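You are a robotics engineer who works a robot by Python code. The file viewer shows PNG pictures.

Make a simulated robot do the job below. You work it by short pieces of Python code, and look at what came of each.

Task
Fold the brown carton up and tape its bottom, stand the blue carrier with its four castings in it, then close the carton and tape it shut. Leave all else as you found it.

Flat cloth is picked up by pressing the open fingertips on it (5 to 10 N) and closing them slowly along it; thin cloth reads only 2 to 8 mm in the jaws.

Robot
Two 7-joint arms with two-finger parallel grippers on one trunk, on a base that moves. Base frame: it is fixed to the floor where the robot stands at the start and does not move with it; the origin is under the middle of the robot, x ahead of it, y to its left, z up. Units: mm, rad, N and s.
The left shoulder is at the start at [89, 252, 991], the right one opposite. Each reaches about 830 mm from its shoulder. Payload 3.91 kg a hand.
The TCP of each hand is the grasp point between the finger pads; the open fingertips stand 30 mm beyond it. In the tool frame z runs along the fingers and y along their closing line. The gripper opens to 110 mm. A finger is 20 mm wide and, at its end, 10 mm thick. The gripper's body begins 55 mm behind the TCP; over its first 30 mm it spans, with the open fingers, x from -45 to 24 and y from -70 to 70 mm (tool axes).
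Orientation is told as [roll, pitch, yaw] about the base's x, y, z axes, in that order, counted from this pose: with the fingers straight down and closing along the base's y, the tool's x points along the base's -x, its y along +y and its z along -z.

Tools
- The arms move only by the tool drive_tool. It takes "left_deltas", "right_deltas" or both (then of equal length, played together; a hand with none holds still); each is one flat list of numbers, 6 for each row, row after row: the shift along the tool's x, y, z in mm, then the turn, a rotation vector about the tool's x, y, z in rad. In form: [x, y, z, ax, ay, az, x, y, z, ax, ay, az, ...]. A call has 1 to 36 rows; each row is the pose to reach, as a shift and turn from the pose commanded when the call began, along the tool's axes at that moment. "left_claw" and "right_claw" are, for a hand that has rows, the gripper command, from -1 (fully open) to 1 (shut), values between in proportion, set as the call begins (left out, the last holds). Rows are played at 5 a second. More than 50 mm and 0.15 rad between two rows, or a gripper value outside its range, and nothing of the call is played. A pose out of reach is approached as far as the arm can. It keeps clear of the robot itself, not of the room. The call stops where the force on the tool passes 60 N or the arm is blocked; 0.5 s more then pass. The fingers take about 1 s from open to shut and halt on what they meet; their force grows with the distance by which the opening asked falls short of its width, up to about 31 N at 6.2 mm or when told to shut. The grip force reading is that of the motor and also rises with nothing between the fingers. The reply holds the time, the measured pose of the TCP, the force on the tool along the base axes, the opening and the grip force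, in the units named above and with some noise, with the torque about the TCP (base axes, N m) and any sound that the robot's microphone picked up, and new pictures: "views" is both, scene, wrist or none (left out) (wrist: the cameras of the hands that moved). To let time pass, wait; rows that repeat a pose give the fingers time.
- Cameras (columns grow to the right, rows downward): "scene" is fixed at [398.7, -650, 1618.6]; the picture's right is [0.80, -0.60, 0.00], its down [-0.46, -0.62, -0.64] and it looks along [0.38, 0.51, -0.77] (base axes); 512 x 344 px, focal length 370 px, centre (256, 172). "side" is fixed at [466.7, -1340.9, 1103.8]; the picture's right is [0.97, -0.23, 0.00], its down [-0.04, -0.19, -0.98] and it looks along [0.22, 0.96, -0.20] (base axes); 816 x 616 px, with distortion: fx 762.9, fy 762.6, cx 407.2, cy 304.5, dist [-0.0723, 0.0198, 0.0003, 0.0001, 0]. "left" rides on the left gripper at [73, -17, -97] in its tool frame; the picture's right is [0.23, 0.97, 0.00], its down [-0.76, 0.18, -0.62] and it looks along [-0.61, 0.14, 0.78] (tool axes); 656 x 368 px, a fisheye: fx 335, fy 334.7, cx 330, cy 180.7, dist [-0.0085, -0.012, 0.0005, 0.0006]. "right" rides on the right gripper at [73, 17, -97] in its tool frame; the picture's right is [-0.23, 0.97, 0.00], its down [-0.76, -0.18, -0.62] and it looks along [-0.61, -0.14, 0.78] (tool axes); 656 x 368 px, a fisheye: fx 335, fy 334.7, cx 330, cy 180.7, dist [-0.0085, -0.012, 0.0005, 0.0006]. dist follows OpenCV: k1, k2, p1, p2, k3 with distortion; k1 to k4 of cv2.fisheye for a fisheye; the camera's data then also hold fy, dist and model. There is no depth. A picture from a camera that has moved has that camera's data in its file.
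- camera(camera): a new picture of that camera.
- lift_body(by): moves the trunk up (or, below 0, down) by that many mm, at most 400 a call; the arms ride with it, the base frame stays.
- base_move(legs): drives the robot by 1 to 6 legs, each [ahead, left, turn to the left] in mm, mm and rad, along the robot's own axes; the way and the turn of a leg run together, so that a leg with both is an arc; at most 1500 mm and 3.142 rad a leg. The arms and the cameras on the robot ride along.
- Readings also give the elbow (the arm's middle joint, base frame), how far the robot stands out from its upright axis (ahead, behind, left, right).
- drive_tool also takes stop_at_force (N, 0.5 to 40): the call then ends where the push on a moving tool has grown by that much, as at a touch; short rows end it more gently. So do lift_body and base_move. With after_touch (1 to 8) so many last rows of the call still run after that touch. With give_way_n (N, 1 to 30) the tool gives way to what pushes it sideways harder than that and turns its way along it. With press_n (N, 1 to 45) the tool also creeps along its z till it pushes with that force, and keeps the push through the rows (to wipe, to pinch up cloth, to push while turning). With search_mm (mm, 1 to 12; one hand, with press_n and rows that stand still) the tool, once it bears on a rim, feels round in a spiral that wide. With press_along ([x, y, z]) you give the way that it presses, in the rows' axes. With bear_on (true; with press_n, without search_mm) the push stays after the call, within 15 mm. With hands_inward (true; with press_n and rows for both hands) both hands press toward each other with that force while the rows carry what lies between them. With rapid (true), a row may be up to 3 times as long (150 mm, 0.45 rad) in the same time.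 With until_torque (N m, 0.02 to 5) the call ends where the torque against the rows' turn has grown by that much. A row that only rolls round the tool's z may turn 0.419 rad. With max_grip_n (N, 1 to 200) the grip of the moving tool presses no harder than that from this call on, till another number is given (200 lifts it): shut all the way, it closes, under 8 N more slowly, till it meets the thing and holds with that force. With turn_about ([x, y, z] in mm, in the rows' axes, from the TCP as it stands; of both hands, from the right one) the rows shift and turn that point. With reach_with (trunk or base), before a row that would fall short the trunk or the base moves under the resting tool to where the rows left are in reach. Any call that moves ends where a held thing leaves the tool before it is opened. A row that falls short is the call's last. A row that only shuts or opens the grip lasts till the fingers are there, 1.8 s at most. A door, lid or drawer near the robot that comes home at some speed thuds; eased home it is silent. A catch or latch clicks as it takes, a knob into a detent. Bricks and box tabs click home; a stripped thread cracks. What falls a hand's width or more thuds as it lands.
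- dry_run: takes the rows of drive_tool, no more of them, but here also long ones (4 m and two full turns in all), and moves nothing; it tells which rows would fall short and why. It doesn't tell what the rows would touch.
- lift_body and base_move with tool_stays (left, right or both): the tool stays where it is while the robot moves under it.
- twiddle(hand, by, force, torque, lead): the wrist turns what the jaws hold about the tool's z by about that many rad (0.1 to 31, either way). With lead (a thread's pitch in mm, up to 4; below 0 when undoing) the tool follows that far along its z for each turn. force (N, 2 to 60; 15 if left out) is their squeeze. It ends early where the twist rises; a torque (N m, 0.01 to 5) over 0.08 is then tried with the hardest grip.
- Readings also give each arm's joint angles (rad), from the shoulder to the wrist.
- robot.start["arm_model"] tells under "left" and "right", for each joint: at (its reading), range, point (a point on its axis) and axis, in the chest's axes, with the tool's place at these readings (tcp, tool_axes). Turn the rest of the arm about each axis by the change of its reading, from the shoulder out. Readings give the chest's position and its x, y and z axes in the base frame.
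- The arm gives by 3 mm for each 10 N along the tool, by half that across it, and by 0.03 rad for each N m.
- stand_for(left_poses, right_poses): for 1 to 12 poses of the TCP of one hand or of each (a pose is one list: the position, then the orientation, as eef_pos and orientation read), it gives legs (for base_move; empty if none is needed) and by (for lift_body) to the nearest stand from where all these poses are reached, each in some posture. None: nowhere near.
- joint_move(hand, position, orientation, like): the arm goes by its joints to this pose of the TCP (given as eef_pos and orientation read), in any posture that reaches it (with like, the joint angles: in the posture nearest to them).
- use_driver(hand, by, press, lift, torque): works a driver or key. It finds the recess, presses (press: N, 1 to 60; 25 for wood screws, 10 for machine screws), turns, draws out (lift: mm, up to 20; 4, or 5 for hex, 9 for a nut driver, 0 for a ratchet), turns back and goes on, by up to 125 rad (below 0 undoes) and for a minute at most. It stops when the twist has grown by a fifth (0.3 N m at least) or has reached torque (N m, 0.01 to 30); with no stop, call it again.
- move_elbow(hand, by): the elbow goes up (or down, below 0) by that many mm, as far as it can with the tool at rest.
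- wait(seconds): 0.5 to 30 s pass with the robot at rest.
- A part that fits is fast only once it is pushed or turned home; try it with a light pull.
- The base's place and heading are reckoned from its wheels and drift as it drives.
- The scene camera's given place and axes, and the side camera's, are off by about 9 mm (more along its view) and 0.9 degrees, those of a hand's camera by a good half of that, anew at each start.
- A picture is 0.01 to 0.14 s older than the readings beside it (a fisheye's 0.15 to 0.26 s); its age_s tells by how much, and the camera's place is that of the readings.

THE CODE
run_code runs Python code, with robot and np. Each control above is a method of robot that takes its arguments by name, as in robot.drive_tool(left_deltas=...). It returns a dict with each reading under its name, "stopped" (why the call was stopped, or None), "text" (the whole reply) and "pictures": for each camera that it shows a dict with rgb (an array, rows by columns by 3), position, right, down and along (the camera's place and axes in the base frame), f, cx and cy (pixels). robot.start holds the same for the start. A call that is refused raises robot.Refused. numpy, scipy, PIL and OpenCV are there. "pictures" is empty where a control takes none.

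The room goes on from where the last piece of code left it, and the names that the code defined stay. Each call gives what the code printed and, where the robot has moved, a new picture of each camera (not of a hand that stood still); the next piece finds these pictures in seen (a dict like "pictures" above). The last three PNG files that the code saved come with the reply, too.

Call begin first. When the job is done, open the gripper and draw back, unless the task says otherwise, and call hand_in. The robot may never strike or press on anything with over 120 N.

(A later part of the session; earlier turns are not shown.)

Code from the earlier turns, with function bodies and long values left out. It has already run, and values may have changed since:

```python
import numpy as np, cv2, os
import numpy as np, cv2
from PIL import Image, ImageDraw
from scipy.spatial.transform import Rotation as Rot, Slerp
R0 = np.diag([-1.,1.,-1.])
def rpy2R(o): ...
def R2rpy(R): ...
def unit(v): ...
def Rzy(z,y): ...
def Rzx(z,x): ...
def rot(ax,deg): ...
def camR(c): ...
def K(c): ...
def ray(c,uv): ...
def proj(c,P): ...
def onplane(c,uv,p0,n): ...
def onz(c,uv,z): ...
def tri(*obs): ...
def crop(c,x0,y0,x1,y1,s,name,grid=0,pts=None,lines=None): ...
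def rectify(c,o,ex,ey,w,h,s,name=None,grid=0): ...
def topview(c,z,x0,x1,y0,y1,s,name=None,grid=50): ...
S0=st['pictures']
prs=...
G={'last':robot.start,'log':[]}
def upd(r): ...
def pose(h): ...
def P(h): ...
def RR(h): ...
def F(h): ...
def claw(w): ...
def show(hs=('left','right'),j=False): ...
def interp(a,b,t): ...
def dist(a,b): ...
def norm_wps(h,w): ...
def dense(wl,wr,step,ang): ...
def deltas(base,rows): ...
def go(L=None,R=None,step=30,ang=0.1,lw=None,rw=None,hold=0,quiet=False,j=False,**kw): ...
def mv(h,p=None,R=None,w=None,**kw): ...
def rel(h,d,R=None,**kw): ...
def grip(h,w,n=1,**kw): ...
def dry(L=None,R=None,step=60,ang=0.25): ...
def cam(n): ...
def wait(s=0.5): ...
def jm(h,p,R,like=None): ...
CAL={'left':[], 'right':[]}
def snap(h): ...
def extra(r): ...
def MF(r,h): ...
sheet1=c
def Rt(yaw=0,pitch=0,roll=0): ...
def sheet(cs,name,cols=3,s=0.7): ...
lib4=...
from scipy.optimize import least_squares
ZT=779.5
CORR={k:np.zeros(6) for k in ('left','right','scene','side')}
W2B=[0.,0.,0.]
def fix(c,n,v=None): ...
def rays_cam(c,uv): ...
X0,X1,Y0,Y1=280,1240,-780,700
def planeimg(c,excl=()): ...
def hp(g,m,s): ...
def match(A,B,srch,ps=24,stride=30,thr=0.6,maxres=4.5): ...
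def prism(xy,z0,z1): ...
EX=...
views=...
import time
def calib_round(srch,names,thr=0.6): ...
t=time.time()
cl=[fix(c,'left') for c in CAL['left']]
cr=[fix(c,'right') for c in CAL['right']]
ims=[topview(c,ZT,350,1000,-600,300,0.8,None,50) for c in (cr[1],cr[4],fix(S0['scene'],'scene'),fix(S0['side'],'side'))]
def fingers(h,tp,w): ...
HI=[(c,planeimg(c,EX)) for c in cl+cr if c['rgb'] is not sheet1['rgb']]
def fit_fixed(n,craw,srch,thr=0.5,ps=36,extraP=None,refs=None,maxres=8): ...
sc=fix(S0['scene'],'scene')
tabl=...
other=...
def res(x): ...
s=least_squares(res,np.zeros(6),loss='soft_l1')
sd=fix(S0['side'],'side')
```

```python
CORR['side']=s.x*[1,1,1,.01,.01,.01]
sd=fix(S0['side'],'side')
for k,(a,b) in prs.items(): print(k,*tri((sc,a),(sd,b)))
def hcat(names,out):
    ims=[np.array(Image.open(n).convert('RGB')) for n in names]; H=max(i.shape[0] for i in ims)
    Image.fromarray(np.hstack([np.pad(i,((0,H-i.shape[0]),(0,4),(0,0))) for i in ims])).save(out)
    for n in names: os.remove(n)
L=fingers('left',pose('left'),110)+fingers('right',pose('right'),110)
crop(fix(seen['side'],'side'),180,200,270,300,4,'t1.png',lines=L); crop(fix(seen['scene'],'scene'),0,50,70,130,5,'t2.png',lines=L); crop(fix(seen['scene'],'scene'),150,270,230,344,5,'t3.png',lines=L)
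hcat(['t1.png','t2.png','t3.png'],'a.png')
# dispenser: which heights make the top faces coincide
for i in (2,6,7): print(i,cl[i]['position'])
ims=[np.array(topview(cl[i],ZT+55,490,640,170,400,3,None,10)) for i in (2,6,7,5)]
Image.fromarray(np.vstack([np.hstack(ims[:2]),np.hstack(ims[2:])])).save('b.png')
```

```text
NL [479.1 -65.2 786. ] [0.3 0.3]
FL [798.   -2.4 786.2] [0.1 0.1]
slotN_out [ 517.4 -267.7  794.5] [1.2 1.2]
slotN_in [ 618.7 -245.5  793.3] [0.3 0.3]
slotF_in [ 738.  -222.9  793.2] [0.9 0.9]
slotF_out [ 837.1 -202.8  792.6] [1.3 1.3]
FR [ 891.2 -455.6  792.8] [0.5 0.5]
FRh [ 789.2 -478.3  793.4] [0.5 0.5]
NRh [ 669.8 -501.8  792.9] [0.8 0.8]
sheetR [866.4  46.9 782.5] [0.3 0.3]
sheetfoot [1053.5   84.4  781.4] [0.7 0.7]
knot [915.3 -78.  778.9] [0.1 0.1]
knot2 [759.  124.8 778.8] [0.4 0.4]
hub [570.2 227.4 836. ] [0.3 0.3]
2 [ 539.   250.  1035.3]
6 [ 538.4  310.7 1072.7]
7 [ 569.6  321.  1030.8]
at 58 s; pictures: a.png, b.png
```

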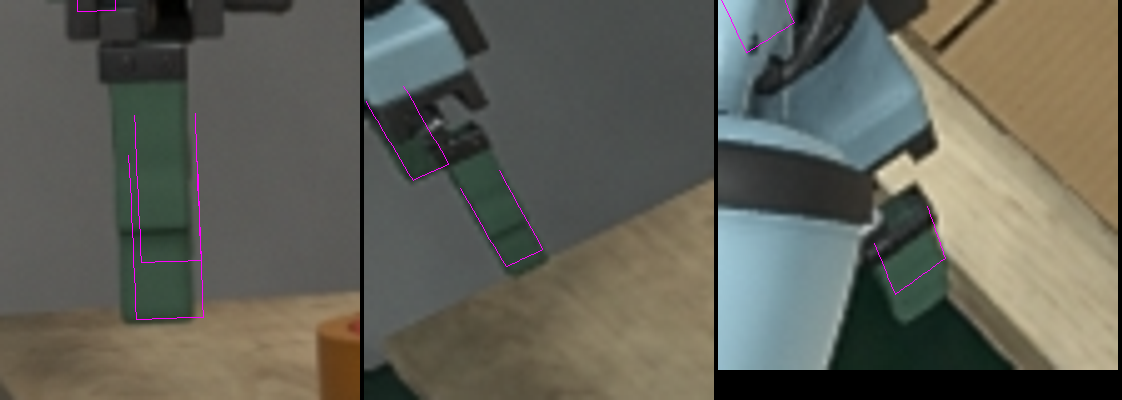

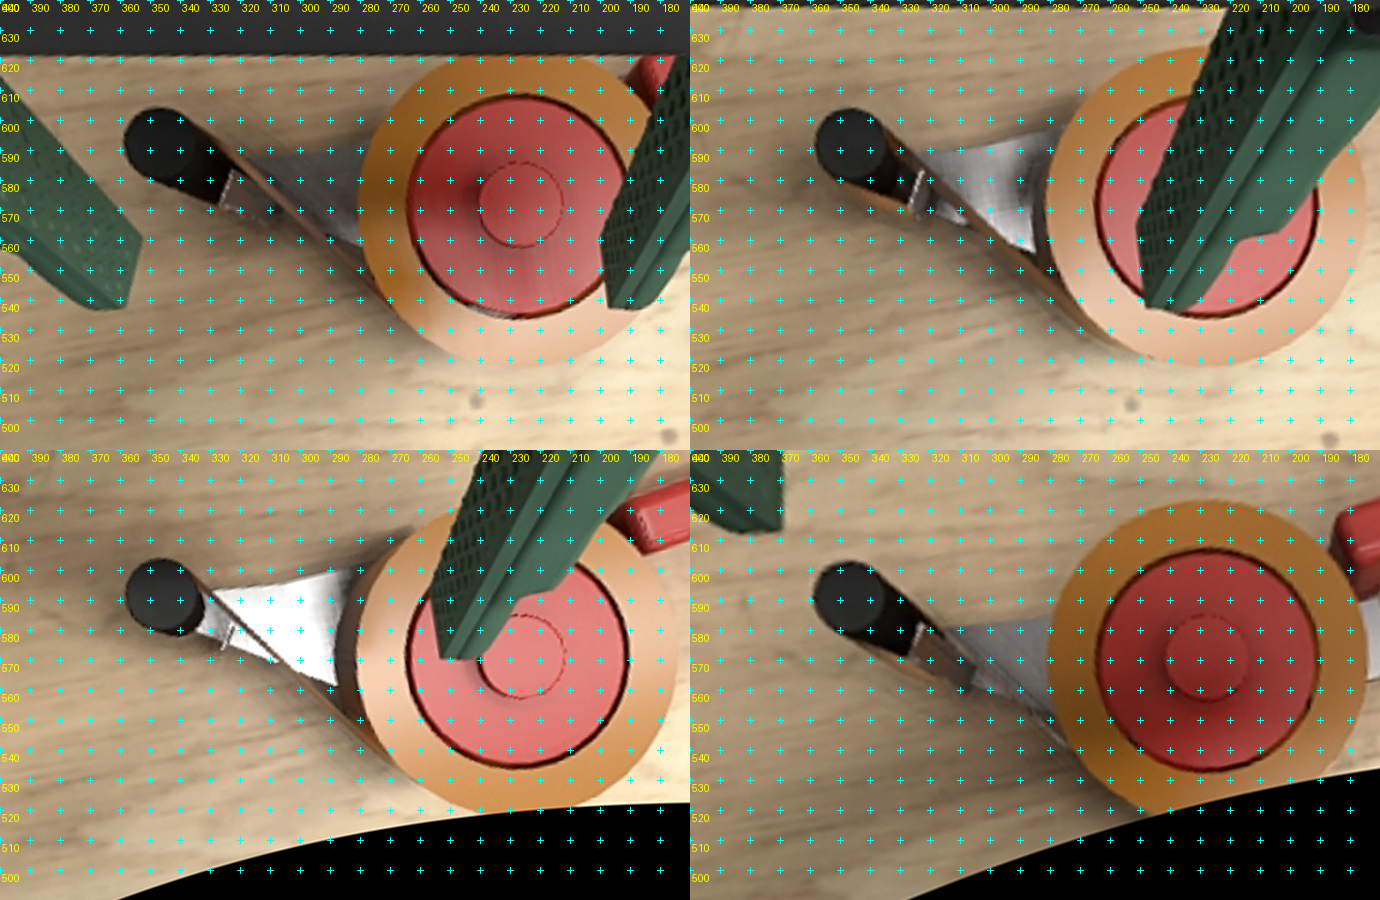

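```python
ims=[np.array(topview(c,ZT+41,520,680,30,260,3,None,10)) for c in (cl[5],cl[8],cl[9],cr[2])]
Image.fromarray(np.vstack([np.hstack(ims[:2]),np.hstack(ims[2:])])).save('a.png')
print([c['position'] for c in (cl[5],cl[8],cl[9],cr[2])])
cL=fix(seen['left'],'left') if 'left' in seen else None
crop(cl[1],380,150,450,245,8,'t1.png'); crop(cl[0],380,160,450,240,8,'t2.png'); hcat(['t1.png','t2.png'],'b.png')
crop(sd,250,260,360,325,10,'c.png',grid=10)
```

```text
[array([ 492. ,  211.5, 1096.1]), array([ 465.9,  118.8, 1089.1]), array([ 520.4,   23.2, 1057. ]), array([ 506.2,   11.3, 1052.6])]
at 58 s; pictures: a.png, b.png, c.png
```

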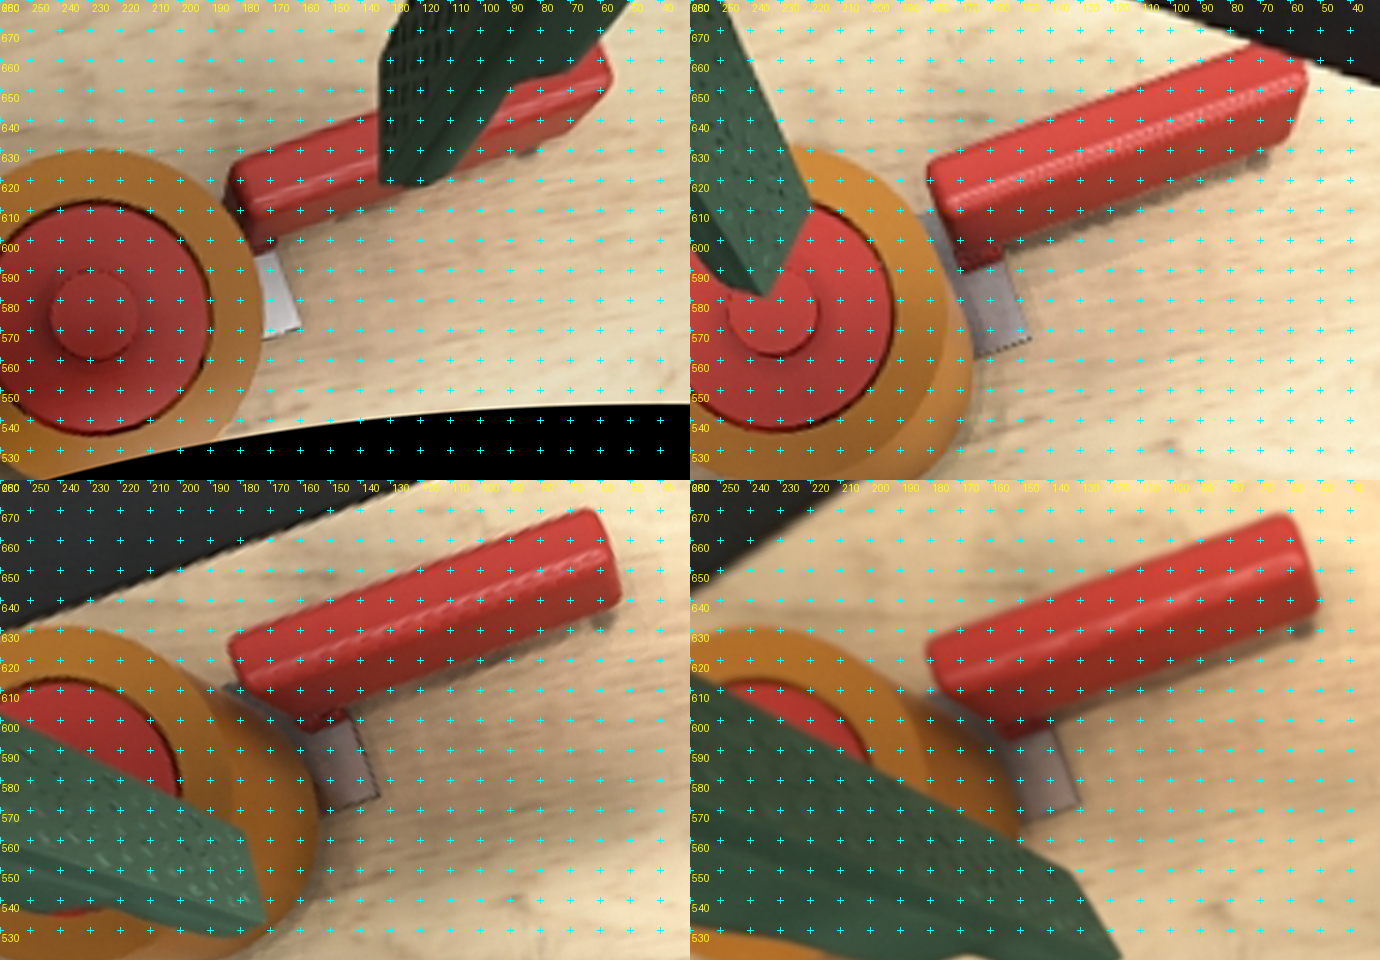

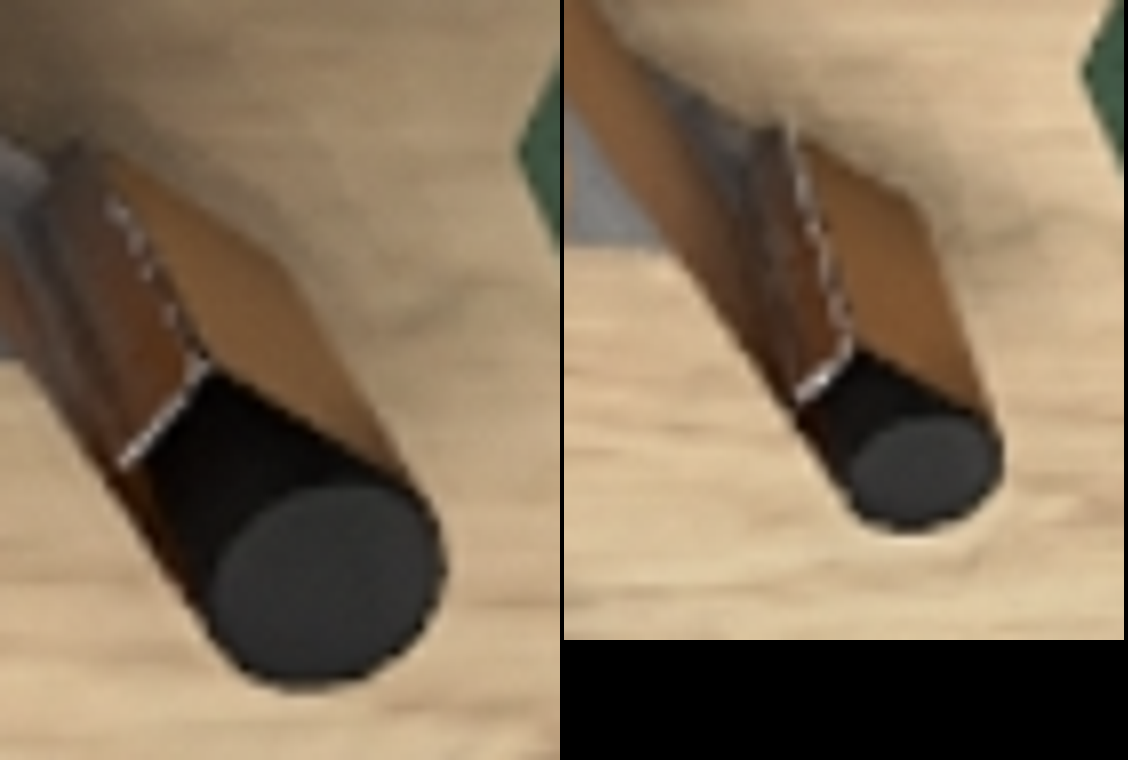

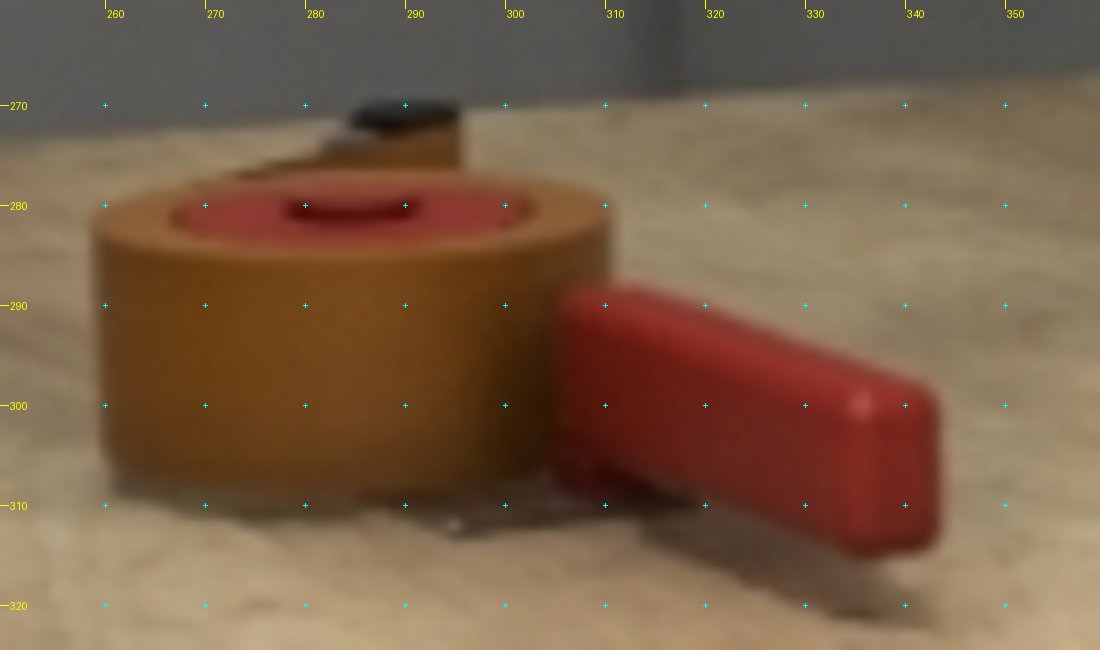

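```python
for nm,uv in {'farR corner':(503.5,225),'near edge1':(90,210),'near edge2':(210,342),'right edge':(437,342),'far edge':(290,100),'left edge':(55,93),'left edge2':(160,43)}.items(): print(nm,onz(sc,uv,ZT))
for nm,uv in {'nearR corner':(343,535),'right edge':(815,435),'nearL':(170,280)}.items(): print(nm,onz(sd,uv,ZT))
a=onz(sd,(343,535),ZT); b=onz(sc,(90,210),ZT); print(np.degrees(np.arctan2(a[0]-b[0],b[1]-a[1])))
a=onz(sc,(503.5,225),ZT); b=onz(sc,(290,100),ZT); print(np.degrees(np.arctan2(a[0]-b[0],b[1]-a[1])))
lib5=r'''
PSI=np.radians(9.3)
W2T=(rot([0,0,1],-np.degrees(PSI)),np.zeros(3))
B2T=[W2T[0].copy(),np.zeros(3)]
def toT(p): return B2T[0]@np.array(p,float)+B2T[1]
def toB(p): return B2T[0].T@(np.array(p,float)-B2T[1])
def pose(h):
    L=G['last']; return toT(L[h+'_eef_pos']), B2T[0]@rpy2R(L[h+'_orientation'])
def F(h): return B2T[0]@np.array(G['last'][h+'_contact_force'],float)
def TQ(h): return B2T[0]@np.array(G['last'][h+'_ft_torque'],float)
def MF(r,h): return B2T[0]@np.array(r.get(h+'_mean force',r[h+'_contact_force']),float)
def Q(h): return np.array(G['last'][h+'_joint angles'],float)
def WD(h): return G['last'][h+'_width']
FIXRAW={n:(np.array(robot.start['pictures'][n]['position'],float),camR(robot.start['pictures'][n])) for n in ('scene','side')}
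def fix(c,n,v=None,T=None):
    v=CORR[n] if v is None else v
    d=dict(c); raw=FIXRAW[n] if n in FIXRAW else c.get('raw',(np.array(c['position'],float),camR(c))); d['raw']=raw; d['name']=n
    U,_,Vt=np.linalg.svd(raw[1]); R=U@Vt
    p=raw[0]+R@v[:3]; R=R@Rot.from_rotvec(v[3:6]).as_matrix()
    if T is None: T=W2T if n in FIXRAW else B2T
    p=T[0]@p+T[1]; R=T[0]@R
    d['position']=p; d['right'],d['down'],d['along']=R[:,0],R[:,1],R[:,2]
    return d
def cam(n): return fix(robot.camera(camera=n)['pictures'][n],n)
def SN(n): return fix(seen[n],n)
def r2(v,k=2): return np.round(v,k).tolist()
def show(hs=('left','right'),j=False):
    L=G['last']
    if isinstance(hs,str): hs=[hs]
    for h in hs:
        p,R=pose(h)
        print(h[0].upper(),'p',p,'z',r2(R[:,2]),'y',r2(R[:,1]),'F',F(h),'T',r2(TQ(h)),'w',L[h+'_width'],'g',L[h+'_grasp_force'], *(['q',r2(Q(h)),'el',toT(L[h+'_elbow'])] if j else []))
def bpose(p,R): return [float(x) for x in toB(p)],[float(x) for x in R2rpy(B2T[0].T@R)]
def jm(h,p,R,like=None):
    pp,oo=bpose(p,R); a=dict(hand=h,position=pp,orientation=oo)
    if like is not None: a['like']=[float(x) for x in like]
    r=upd(robot.joint_move(**a)); e=extra(r)
    if e: print('  >>',e)
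    show(h,True); return r
def basepose():
    x,y,t=G['last']['robot x, y, heading']; p=toT([x,y,0]); return p[0],p[1],t+np.arctan2(B2T[0][1,0],B2T[0][0,0])
def chest():
    L=G['last']; A=np.array(L['chest axes'],float).T; U,_,Vt=np.linalg.svd(A); return toT(L['chest position']),B2T[0]@U@Vt
def Rt(yaw=0,pitch=0,roll=0): return rot([0,0,1],yaw)@rot([0,1,0],pitch)@rot([1,0,0],roll)@R0
def hcat(names,out):
    ims=[np.array(Image.open(n).convert('RGB')) for n in names]; H=max(i.shape[0] for i in ims)
    Image.fromarray(np.hstack([np.pad(i,((0,H-i.shape[0]),(0,4),(0,0))) for i in ims])).save(out)
    for n in names: os.remove(n)
'''
open('lib5.py','w').write(lib5); exec(lib5)
import pickle; pickle.dump(CORR,open('corr.pkl','wb'))
sc=fix(S0['scene'],'scene'); sd=fix(S0['side'],'side')
cl=[fix(c,'left') for c in CAL['left']]; cr=[fix(c,'right') for c in CAL['right']]
topview(sc,ZT,350,1200,-900,650,0.9,'a.png',grid=50)
for k,(a,b) in prs.items(): print(k,*tri((sc,a),(sd,b)))
DO=toT([591.5,347,ZT+29]); Da=B2T[0]@unit([0.33,-0.944,0]); print('roller',DO,r2(Da,3))
for k,(a,b) in {'carNL':((337.5,200),(565,355)),'carNR':((395.5,238),(636,387.5)),'carFR':((436,192.5),(756,371)),'hL':((387,172),(648,306.5)),'hR':((406,182),(674,313))}.items(): print(k,*tri((sc,a),(sd,b)))
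print(basepose(),chest())
```

```text
farR corner [1251.  -624.6  779.5]
near edge1 [401.6  82.4 779.5]
near edge2 [ 476.4 -401.3  779.5]
right edge [ 859.2 -693.4  779.5]
far edge [1145.4  113.9  779.5]
left edge [493.6 658.9 779.5]
left edge2 [958.1 737.  779.5]
nearR corner [ 544.2 -750.2  779.5]
right edge [1118.7 -649.4  779.5]
nearL [311.9 601.3 779.5]
9.719240821856992
8.140883146081114
NL [ 462.3 -141.8  786. ] [0.3 0.3]
FL [ 787.1 -131.3  786.2] [0.1 0.1]
slotN_out [ 467.3 -347.8  794.5] [1.2 1.2]
slotN_in [ 570.9 -342.2  793.3] [0.3 0.3]
slotF_in [ 692.2 -339.2  793.2] [0.9 0.9]
slotF_out [ 793.4 -335.4  792.6] [1.3 1.3]
FR [ 805.8 -593.7  792.8] [0.5 0.5]
FRh [ 701.5 -599.6  793.4] [0.5 0.5]
NRh [ 579.9 -603.4  792.9] [0.8 0.8]
sheetR [862.6 -93.8 782.5] [0.3 0.3]
sheetfoot [1053.2  -86.9  781.4] [0.7 0.7]
knot [ 890.6 -224.9  778.9] [0.1 0.1]
knot2 [769.2   0.5 778.8] [0.4 0.4]
hub [599.4 132.3 836. ] [0.3 0.3]
roller [639.8 246.9 808.5] [0.173, -0.985, 0.0]
carNL [ 890.4 -457.3  794.4] [1.4 1.4]
carNR [ 888.  -632.   796.4] [1.6 1.6]
carFR [1095.1 -640.8  797.1] [0.7 0.7]
hL [ 991.5 -523.1  876.8] [1.3 1.3]
hR [ 994.2 -576.   877.6] [1.4 1.4]
(np.float64(-0.8506795436094622), np.float64(-1.482006853588875), np.float64(-0.16231562043547265)) (array([  69.9,  -11.7, 1012.6]), array([[ 0.8,  0.2,  0.6],
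       [-0.1,  1. , -0.1],
       [-0.6, -0. ,  0.8]]))
at 58 s; pictures: a.png
```

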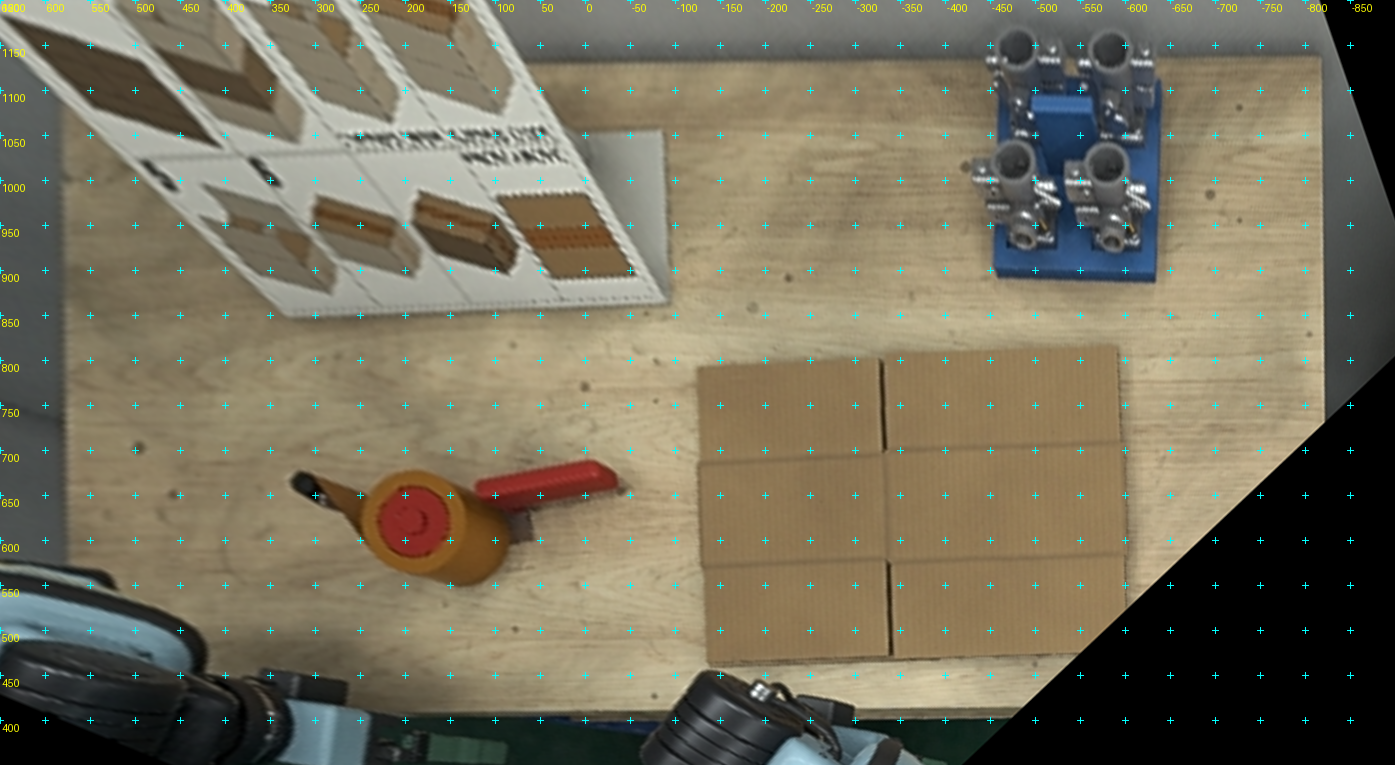

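```python
def lift(by,**kw):
    r=upd(robot.lift_body(by=float(by),**kw)); e=extra(r)
    if e: print('  >>',e)
    p,R=chest(); print('chest',p,'pitch',np.degrees(np.arcsin(-R[2,0])).round(1),'travel',r['trunk travel left (down, up)'],'out',r['stands out']); return r
def base_to(x,y,t=0.,**kw):
    bx,by,bt=basepose(); legs=[]
    if abs(t-bt)>0.004: legs.append([0.,0.,float(t-bt)])
    d=rot([0,0,1],-np.degrees(t))@np.array([x-bx,y-by,0])
    if np.hypot(d[0],d[1])>2: legs.append([float(d[0]),float(d[1]),0.])
    r=upd(robot.base_move(legs=legs,**kw)); e=extra(r)
    if e: print('  >>',e)
    print('base',r2(basepose(),3),'out',r['stands out']); return r
lift(100)
base_to(-20,-330,0)
show(j=True)
```

```text
chest [  52.9   -8.4 1109.3] pitch 29.7 travel [-365.0, 150.0] out [501.0, 302.0, 625.0, 612.0]
base [-22.607, -324.309, -0.002] out [501.0, 302.0, 624.0, 612.0]
L p [ 382.5   55.4 1119.6] z [-0.0, 0.0, -1.0] y [-0.17, 0.99, 0.0] F [-0.4 -0.7 -1.1] T [-0.0, -0.03, -0.02] w 109.9 g 0.0 q [2.6, 1.23, -1.51, 1.94, -1.19, 2.01, -2.17] el [ 173.8  232.2 1171.8]
R p [ 425.2 -678.1 1078.5] z [-0.0, 0.0, -1.0] y [0.01, 1.0, 0.0] F [-0.4 -0.1  0.7] T [-0.02, 0.01, 0.02] w 109.7 g 0.0 q [2.2, 1.11, -1.19, 1.88, 1.79, -2.01, 0.84] el [ 217.2 -863.4 1133. ]
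at 64 s; pictures: scene, right, left, side
```

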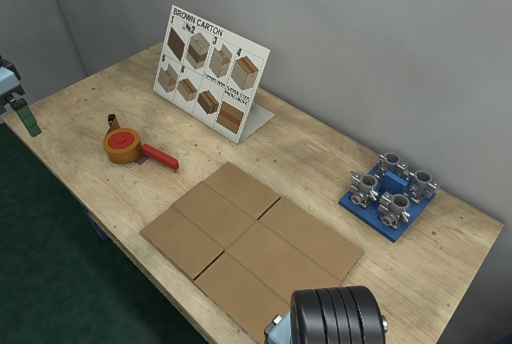

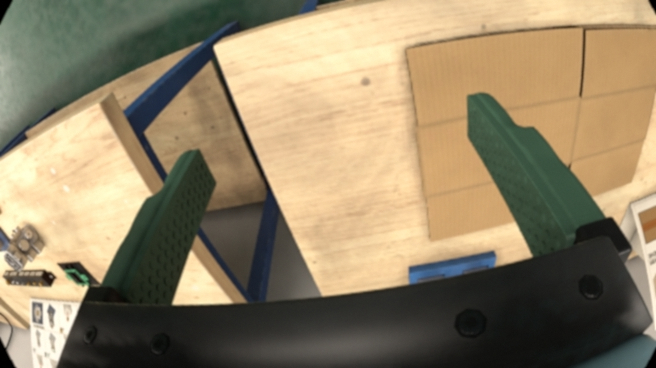

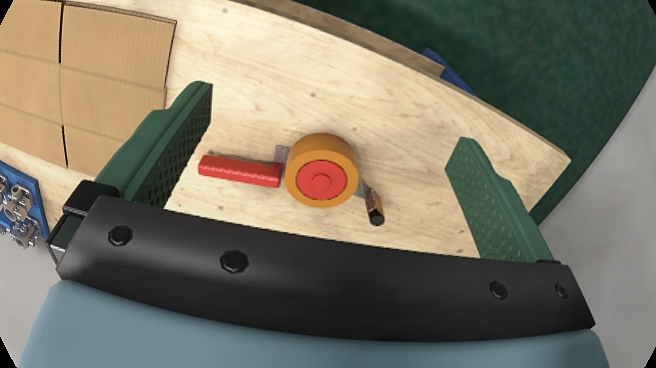

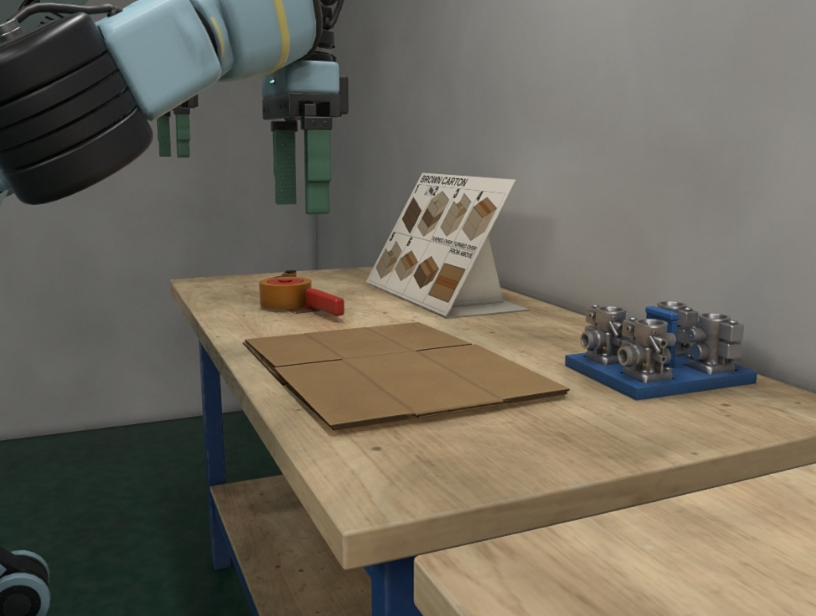

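```python
lib6=r'''
X0,X1,Y0,Y1=360,1190,-870,630
def reloc(pics,excl=(),srch=16,apply=True):
    A=[];B=[];Wt=[]
    for c in pics:
        im=planeimg(c,list(excl)); m=np.array(match(MAP,im,srch,thr=0.6,stride=20))
        if len(m): A.append(m[:,:2]); B.append(m[:,2:4]); Wt.append(np.maximum(m[:,4],1))
    if not A: print('no match'); return
    A=np.concatenate(A); B=np.concatenate(B); Wt=np.concatenate(Wt); cen=B.mean(0)
    def res(x):
        c,s=np.cos(x[2]/500),np.sin(x[2]/500); return np.r_[((((B-cen)@np.array([[c,s],[-s,c]])+cen+x[:2])-A)/Wt[:,None]).ravel(),x[2]/5]
    s=least_squares(res,np.r_[np.median(A-B,0),0],loss='soft_l1'); s=least_squares(res,s.x,loss='cauchy'); e=np.linalg.norm(res(s.x)[:-1].reshape(-1,2),axis=1)
    print('reloc n',len(e),'inl',(e<2).mean().round(2),'shift',s.x[:2],'yaw deg',np.degrees(s.x[2]/500).round(2),'at',cen,'spread',B.std(0))
    if apply and (e<2).mean()>0.6 and len(e)>8:
        Rz=rot([0,0,1],np.degrees(s.x[2]/500)); c3=np.r_[cen,0]
        B2T[0]=Rz@B2T[0]; B2T[1]=Rz@(B2T[1]-c3)+c3+np.r_[s.x[:2],0]
AM=robot.start['arm_model']
class Arm:
    def __init__(s,h):
        m=AM[h]; s.q0=np.array(m['at']); s.lim=np.array(m['range']); s.pt=np.array(m['point'],float); s.ax=np.array([unit(a) for a in m['axis']])
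        s.tcp=np.array(m['tcp'],float); U,_,Vt=np.linalg.svd(np.array(m['tool_axes'],float).T); s.Rt=U@Vt
        s.Kx=[np.array([[0,-a[2],a[1]],[a[2],0,-a[0]],[-a[1],a[0],0]]) for a in s.ax]; s.K2=[k@k for k in s.Kx]
    def fk(s,q,ch,full=False):
        t,R=ch[0].copy(),ch[1].copy(); pts=[];axs=[]
        for i in range(7):
            pts.append(R@s.pt[i]+t); axs.append(R@s.ax[i]); d=q[i]-s.q0[i]
            Ri=np.eye(3)+np.sin(d)*s.Kx[i]+(1-np.cos(d))*s.K2[i]; t=t+R@(s.pt[i]-Ri@s.pt[i]); R=R@Ri
        p=R@s.tcp+t
        if full: return p,R@s.Rt,np.array(pts),np.array(axs)
        return p,R@s.Rt
    def ik(s,p,R,q,ch,it=60,null=0.15,mar=0.0):
        q=np.array(q,float); lo,hi=s.lim[:,0]+mar,s.lim[:,1]-mar
        for k in range(it):
            pp,RR_,pts,axs=s.fk(q,ch,True); e=np.r_[(p-pp)/300,Rot.from_matrix(R@RR_.T).as_rotvec()]
            J=np.vstack([np.cross(axs,pp-pts).T/300,axs.T]); g=np.exp(-(q-lo)/0.25)-np.exp(-(hi-q)/0.25)
            W=np.ones(7)
            for rep in range(2):
                Jw=J*W; Ji=Jw.T@np.linalg.inv(Jw@Jw.T+2e-4*np.eye(6)); dq=W*(Ji@e)
                if k<it-6: dq+=W*((np.eye(7)-Ji@Jw)@(W*g*null))
                bad=((q+dq<lo)&(q<=lo+1e-6))|((q+dq>hi)&(q>=hi-1e-6))
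                if not bad.any(): break
                W[bad]=0
            n=np.abs(dq).max(); q=np.clip(q+dq*min(1,0.4/(n+1e-9)),lo,hi)
            if n<2e-3: break
        pp,RR_=s.fk(q,ch); return q,np.linalg.norm(p-pp)+300*np.linalg.norm(Rot.from_matrix(R@RR_.T).as_rotvec())
    def margin(s,q):
        m=np.minimum(q-s.lim[:,0],s.lim[:,1]-q); return m.min(),int(m.argmin())+1
    def sols(s,p,R,ch,n=16,seed=0):
        rs=np.random.RandomState(seed); out=[]
        for i in range(n):
            q,e=s.ik(np.array(p,float),R,rs.uniform(s.lim[:,0]*.7+s.lim[:,1]*.3*0,s.lim[:,1]*.8),ch,it=80)
            if e<2 and all(np.abs(q-o).max()>0.5 for o in out): out.append(q)
        return sorted(out,key=lambda q:-s.margin(q)[0])
    def track(s,wps,q,ch,step=50,ang=0.25):
        worst=0; mm=(9,0); qs=[]; prev=s.fk(q,ch)
        for w in wps:
            w=(np.array(w[0],float),w[1]); d,a=dist(prev,w); m=max(1,int(np.ceil(max(d/step,a/ang))))
            for k in range(m):
                pp,RR_=interp(prev,w,(k+1)/m); q,e=s.ik(pp,RR_,q,ch,it=14,null=0.08); worst=max(worst,e); mm=min(mm,s.margin(q))
            prev=w; qs.append(q)
        return worst,mm,qs
ARM={h:Arm(h) for h in ('left','right')}
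def mkchest(x,y,z,yaw=0):
    pit=np.interp(z,CH[:,0],CH[:,1]); dx=np.interp(z,CH[:,0],CH[:,2]); Rz=rot([0,0,1],yaw)
    return np.array([x,y,z],float)+Rz@np.array([dx,0,0]),Rz@rot([0,1,0],pit)
def postures(h,wps,ch=None,n=16):
    ch=ch or chest(); A=ARM[h]; res=[]
    for q in A.sols(wps[0][0],wps[0][1],ch,n):
        w,mm,qs=A.track(wps,q,ch); res.append((w,mm,qs))
    res.sort(key=lambda r:(r[0]>3,-r[1][0] if r[0]<=3 else r[0]))
    return res
def prpost(h,wps,ch=None,k=3,n=16):
    ch=ch or chest(); res=postures(h,wps,ch,n)
    if not res: print(h,'no solution')
    for w,mm,qs in res[:k]: print(h,'err %.0f margin %.2f (j%d)'%(w,mm[0],mm[1]),'q0',r2(qs[0]),'el',ARM[h].fk(qs[0],ch,True)[2][3].round(0),'qN',r2(qs[-1]),'el',ARM[h].fk(qs[-1],ch,True)[2][3].round(0))
    return res
'''
open('lib6.py','w').write(lib6); exec(lib6)
EX_cart=prism([(450,-125),(800,-115),(820,-610),(470,-620)],780,800); EX_disp=prism([(535,60),(535,170),(620,265),(660,265),(690,-55),(640,-55)],780,845)
EX_sheet=np.array([[825,315,780],[850,-110,780],[1070,-100,780],[1040,320,780],[990,315,1060],[1020,-110,1060]],float); EX_car=prism([(875,-445),(875,-645),(1110,-655),(1110,-450)],780,890)
EXT=[EX_cart,EX_disp,EX_sheet,EX_car]
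num=0;den=0;best=None
for c in [c for c in cl if c['rgb'] is not sheet1['rgb']]+cr+[sc]:
    g,m,rs=planeimg(c,EXT); w=cv2.GaussianBlur(cv2.erode(m,np.ones((9,9),np.uint8)).astype(np.float32),(0,0),2)*m/rs**4*(rs<5)
    B_=lambda a,s:cv2.GaussianBlur(a,(0,0),s); mf=m.astype(np.float32)
    num=num+w*(g-B_(g*mf,15)/(B_(mf,15)+1e-4)); den=den+w; rr=np.where(m>0,rs,99); best=rr if best is None else np.minimum(best,rr)
mk=(den>1e-4).astype(np.uint8); mk[:55]=0; mk[-58:]=0; mk[:,:55]=0; mk[:,-58:]=0
MAP=((num/(den+1e-9)).astype(np.float32),mk,best)
pickle.dump(MAP,open('map.pkl','wb'))
reloc([SN('left'),SN('right')],EXT); reloc([SN('left')],EXT,apply=False); reloc([SN('right')],EXT,apply=False)
for h in ARM: print(ARM[h].fk(Q(h),chest())[0],P(h))
CH=np.array([[750,50,90],[1002,36.2,73],[1109,29.7,54],[1266,15,10.]])
```

```text
reloc n 304 inl 1.0 shift [1.5 1.2] yaw deg 0.3 at [ 608.5 -339.2] spread [136.8 473. ]
reloc n 127 inl 1.0 shift [ 0.1 -1.1] yaw deg -0.07 at [527.4 192.4] spread [ 97.7 198.6]
reloc n 174 inl 0.97 shift [-0.  1.] yaw deg -0.16 at [ 676.9 -723.7] spread [128.8  44.2]
[ 381.2   54.7 1120.7] [ 381.9   55.4 1119.6]
[ 427.9 -678.7 1079. ] [ 428.5 -677.9 1078.5]
at 64 s; pictures: none, as the robot has not moved
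```

```python
r=dry(L=([330,-150,950],Rt(0,30,0)))
prpost('left',[([330,-150,950],Rt(0,30,0))])
r=dry(L=([330,-150,930],Rt(-60,25,0)))
r=dry(L=([330,-150,930],Rt(60,25,0)))
```

```text
every row is in reach
left err 0 margin 0.38 (j6) q0 [2.27, 0.76, -1.74, 2.06, -0.98, 1.63, -1.88] el [ 308.  134. 1143.] qN [2.27, 0.76, -1.74, 2.06, -0.98, 1.63, -1.88] el [ 308.  134. 1143.]
left err 0 margin 0.37 (j6) q0 [2.25, 0.77, -1.72, 2.06, 2.15, -1.64, 1.27] el [ 308.  135. 1138.] qN [2.25, 0.77, -1.72, 2.06, 2.15, -1.64, 1.27] el [ 308.  135. 1138.]
left err 0 margin 0.15 (j2) q0 [-0.69, 2.42, 1.17, 2.06, 2.25, -1.5, 1.17] el [ 304.  125. 1187.] qN [-0.69, 2.42, 1.17, 2.06, 2.25, -1.5, 1.17] el [ 304.  125. 1187.]
every row is in reach
every row is in reach
at 64 s; pictures: scene, side
```

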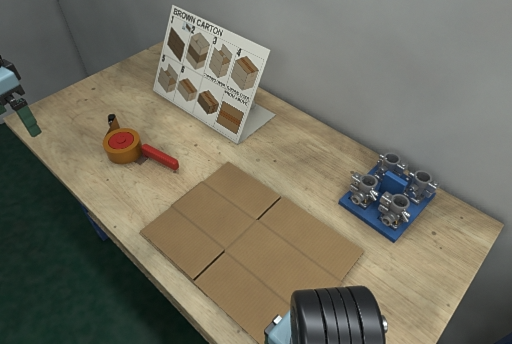

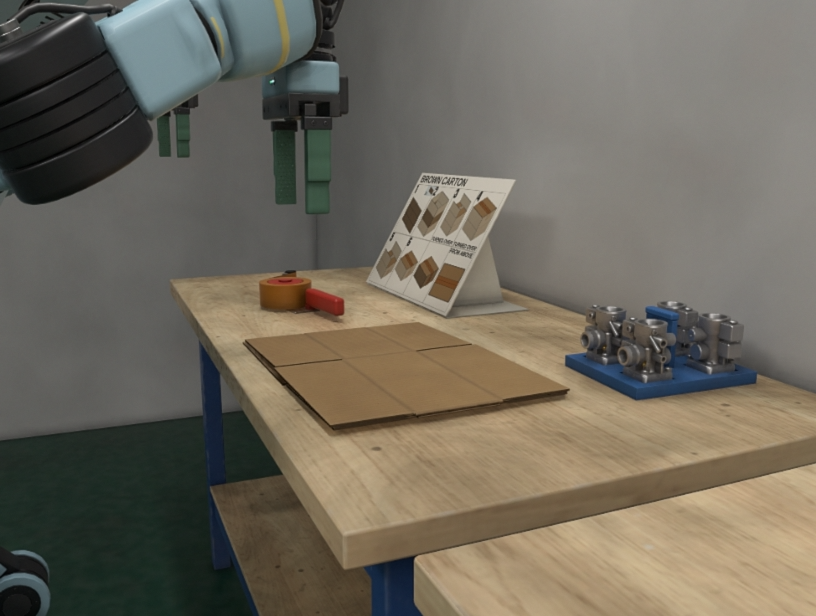

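```python
mv('left',[330,-150,930],Rt(-60,25,0),j=True); wait(0.5); ca=cam('left')
mv('left',[300,-300,900],Rt(-10,40,0),j=True); wait(0.5); cb=cam('left')
crop(ca,0,0,656,260,2,'a.png',grid=40); crop(cb,0,0,656,260,2,'b.png',grid=40)
print(ca['position'],cb['position'])
```

```text
L p [ 329.1 -152.1  930.7] z [-0.21, 0.36, -0.91] y [0.87, 0.5, -0.0] F [ 0.5  0.8 -0.1] T [0.03, 0.01, -0.02] w 109.9 g 0.1 q [2.25, 0.58, -1.75, 2.17, -1.29, 1.79, -2.6] el [ 344.3   83.9 1146.9]
L p [ 299.4 -300.   900. ] z [-0.64, 0.12, -0.76] y [0.18, 0.98, 0.0] F [-0.3 -0.2  0.1] T [-0.04, 0.02, -0.03] w 109.9 g 0.0 q [2.13, 0.24, -1.77, 1.79, -0.9, 1.56, -1.86] el [ 378.9  -23.1 1103.3]
[ 300.3 -144.5 1047.5] [ 306.3 -322.1 1017.3]
at 71 s; pictures: scene, left, side, a.png, b.png
```

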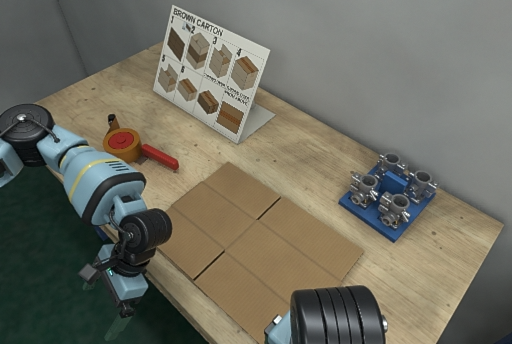

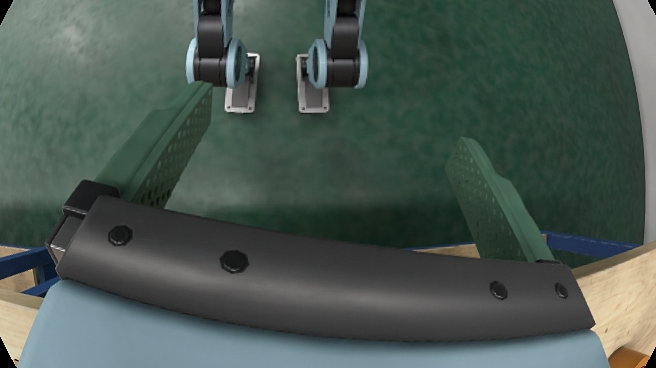

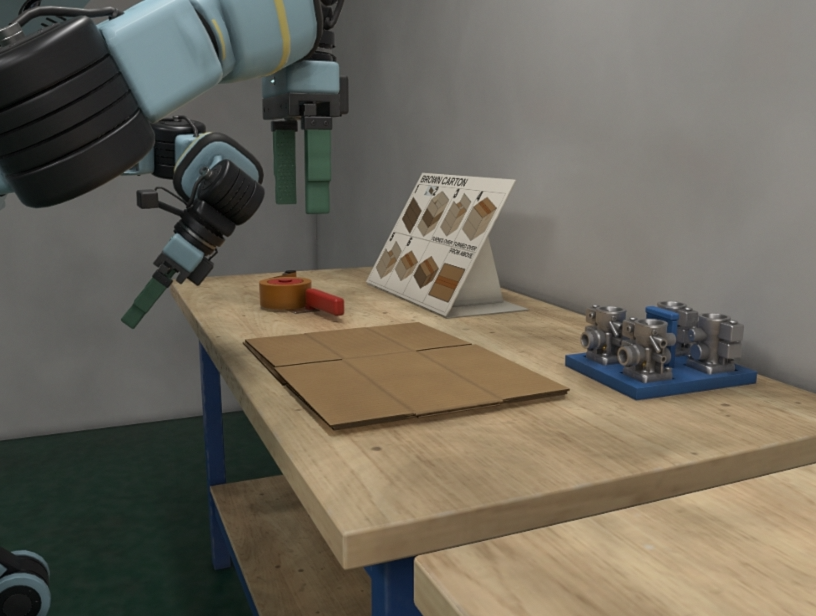

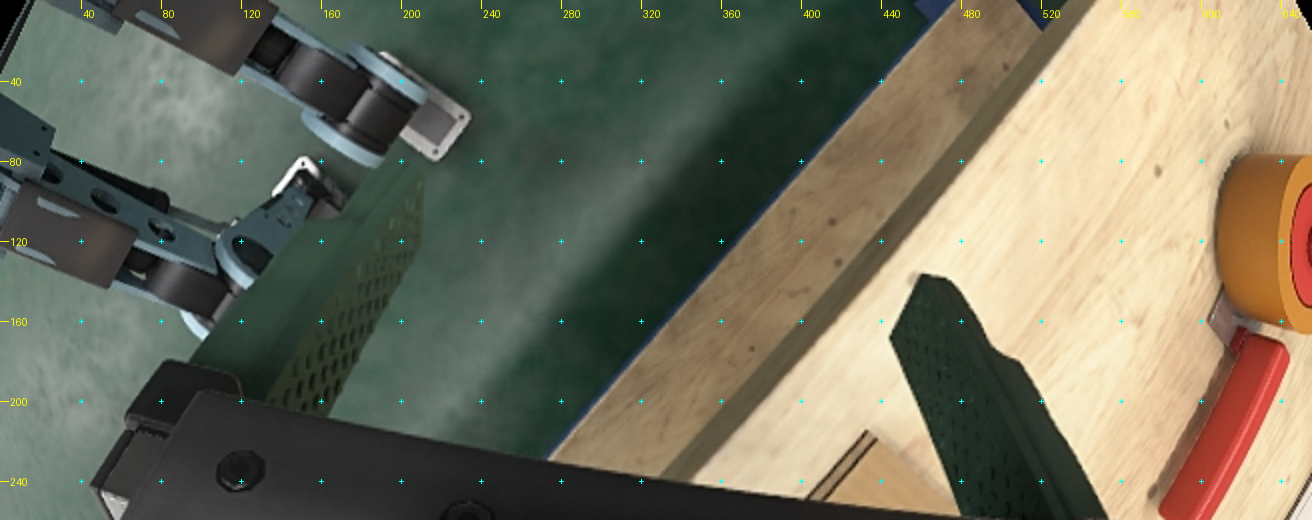

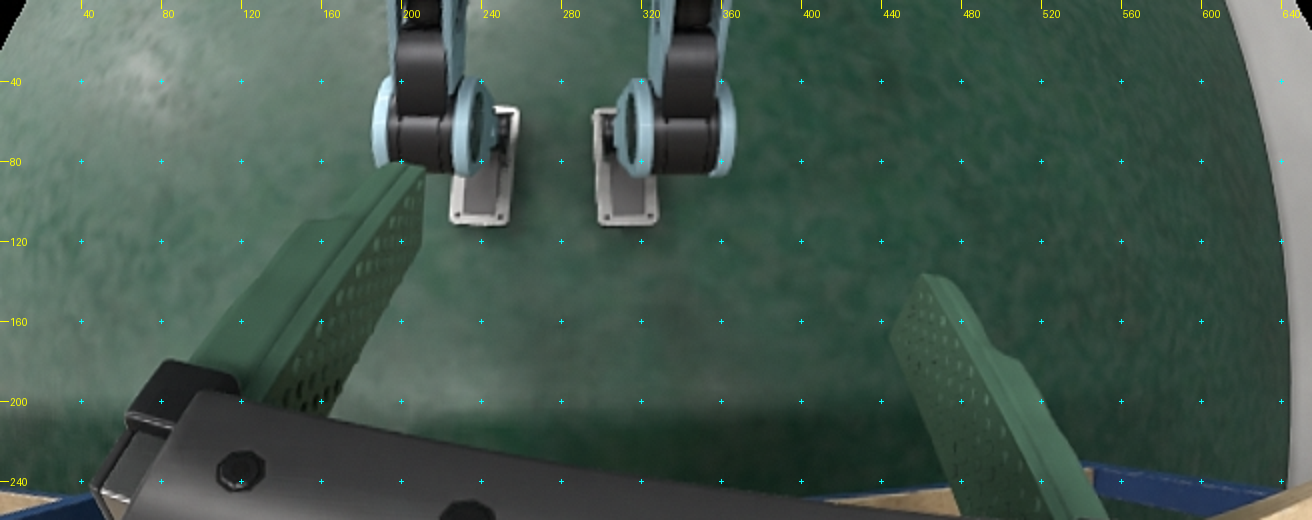

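```python
print('knee',tri((ca,(186,83)),(cb,(345,87))),'foot',onz(cb,(313,111),10))
mv('left',[330,-50,960],Rt(0,0,0),quiet=True)
mv('right',[430,-600,960],Rt(0,-10,0),quiet=True)
base_to(140,-330,0)
wait(0.5); reloc([cam('left'),cam('right')],EXT)
Rp=Rt(0,-30,0); tip=np.array([830,-368,ZT+7]); tcp=tip-30*Rp[:,2]
dry(R=[(tcp+[0,0,70],Rp),(tcp,Rp),(tcp+[-145,0,0],Rp)])
mv('right',tcp+[0,0,70],Rp,j=True)
```

```text
knee (array([ 161.5, -229.4,  568.1]), array([2.4, 2.4])) foot [  69.3 -216.2   10. ]
base [136.644, -332.298, 0.002] out [485.0, 303.0, 619.0, 600.0]
reloc n 355 inl 1.0 shift [ 2.5 -1.2] yaw deg -0.06 at [ 667.1 -168.4] spread [172.5 499.9]
every row is in reach
R p [ 815.3 -368.5  883.5] z [0.5, -0.0, -0.87] y [0.01, 1.0, 0.0] F [ 0.1  0.3 -0.7] T [0.02, -0.03, -0.01] w 109.7 g 0.1 q [1.97, 0.2, -1.53, 1.24, 0.99, -1.3, 1.12] el [ 542.  -619.  1059.8]
at 79 s; pictures: scene, right, left, side
```

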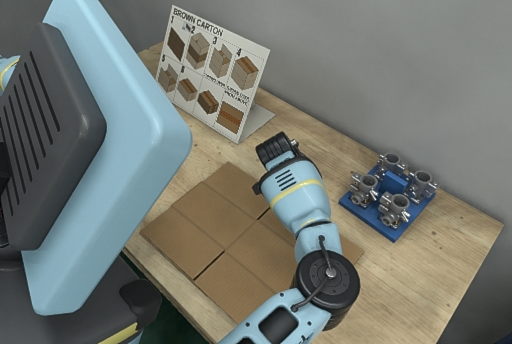

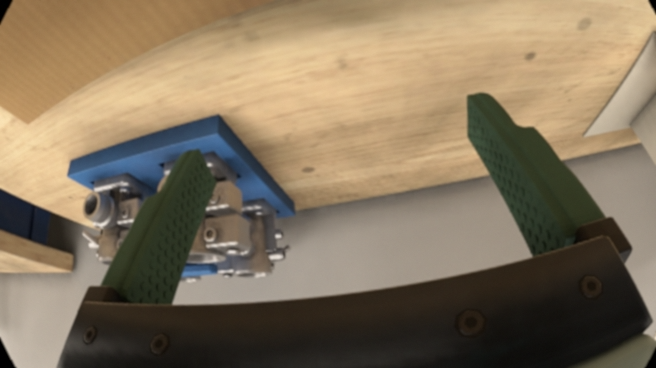

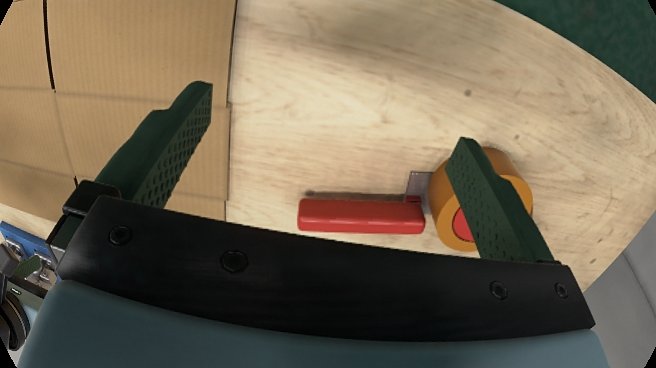

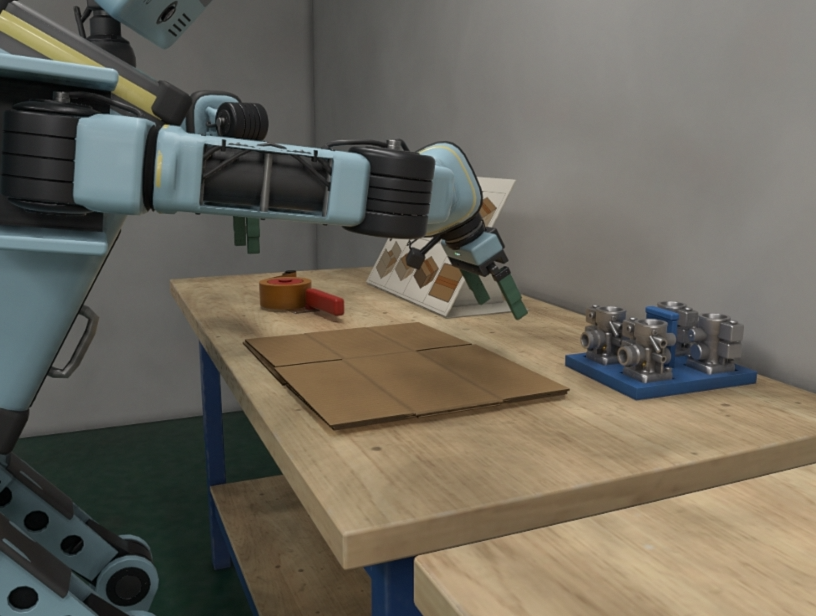

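```python
mv('right',tcp+[0,0,15],Rp,quiet=True)
mv('right',tcp,Rp,step=4,stop_at_force=4)
mv('right',tcp+[-143,0,0],Rp,step=8,stop_at_force=8)
r=wait(0.6); print(MF(r,'right'))
mv('right',P('right')+[15,0,15],Rp,quiet=True)
mv('right',[560,-480,960],Rt(0,15,0))
wait(0.5); c=cam('right'); topview(c,ZT+8,300,720,-680,-80,2,'a.png',20)
```

```text
R p [ 812.4 -367.1  811.1] z [0.5, -0.0, -0.86] y [-0.0, 1.0, -0.0] F [0.6 0.1 0.1] T [-0.03, 0.0, 0.0] w 109.7 g 0.0
R p [ 672.8 -367.7  812.4] z [0.5, 0.0, -0.87] y [0.0, 1.0, 0.01] F [0.9 1.  0.6] T [0.07, -0.0, 0.0] w 109.7 g 0.0
[ 0.2 -0.   0.8]
R p [ 561.5 -478.8  961.2] z [-0.26, -0.0, -0.97] y [-0.0, 1.0, -0.0] F [0.7 0.4 0.3] T [0.0, 0.01, 0.01] w 109.7 g 0.1
at 91 s; pictures: scene, right, side, a.png
```

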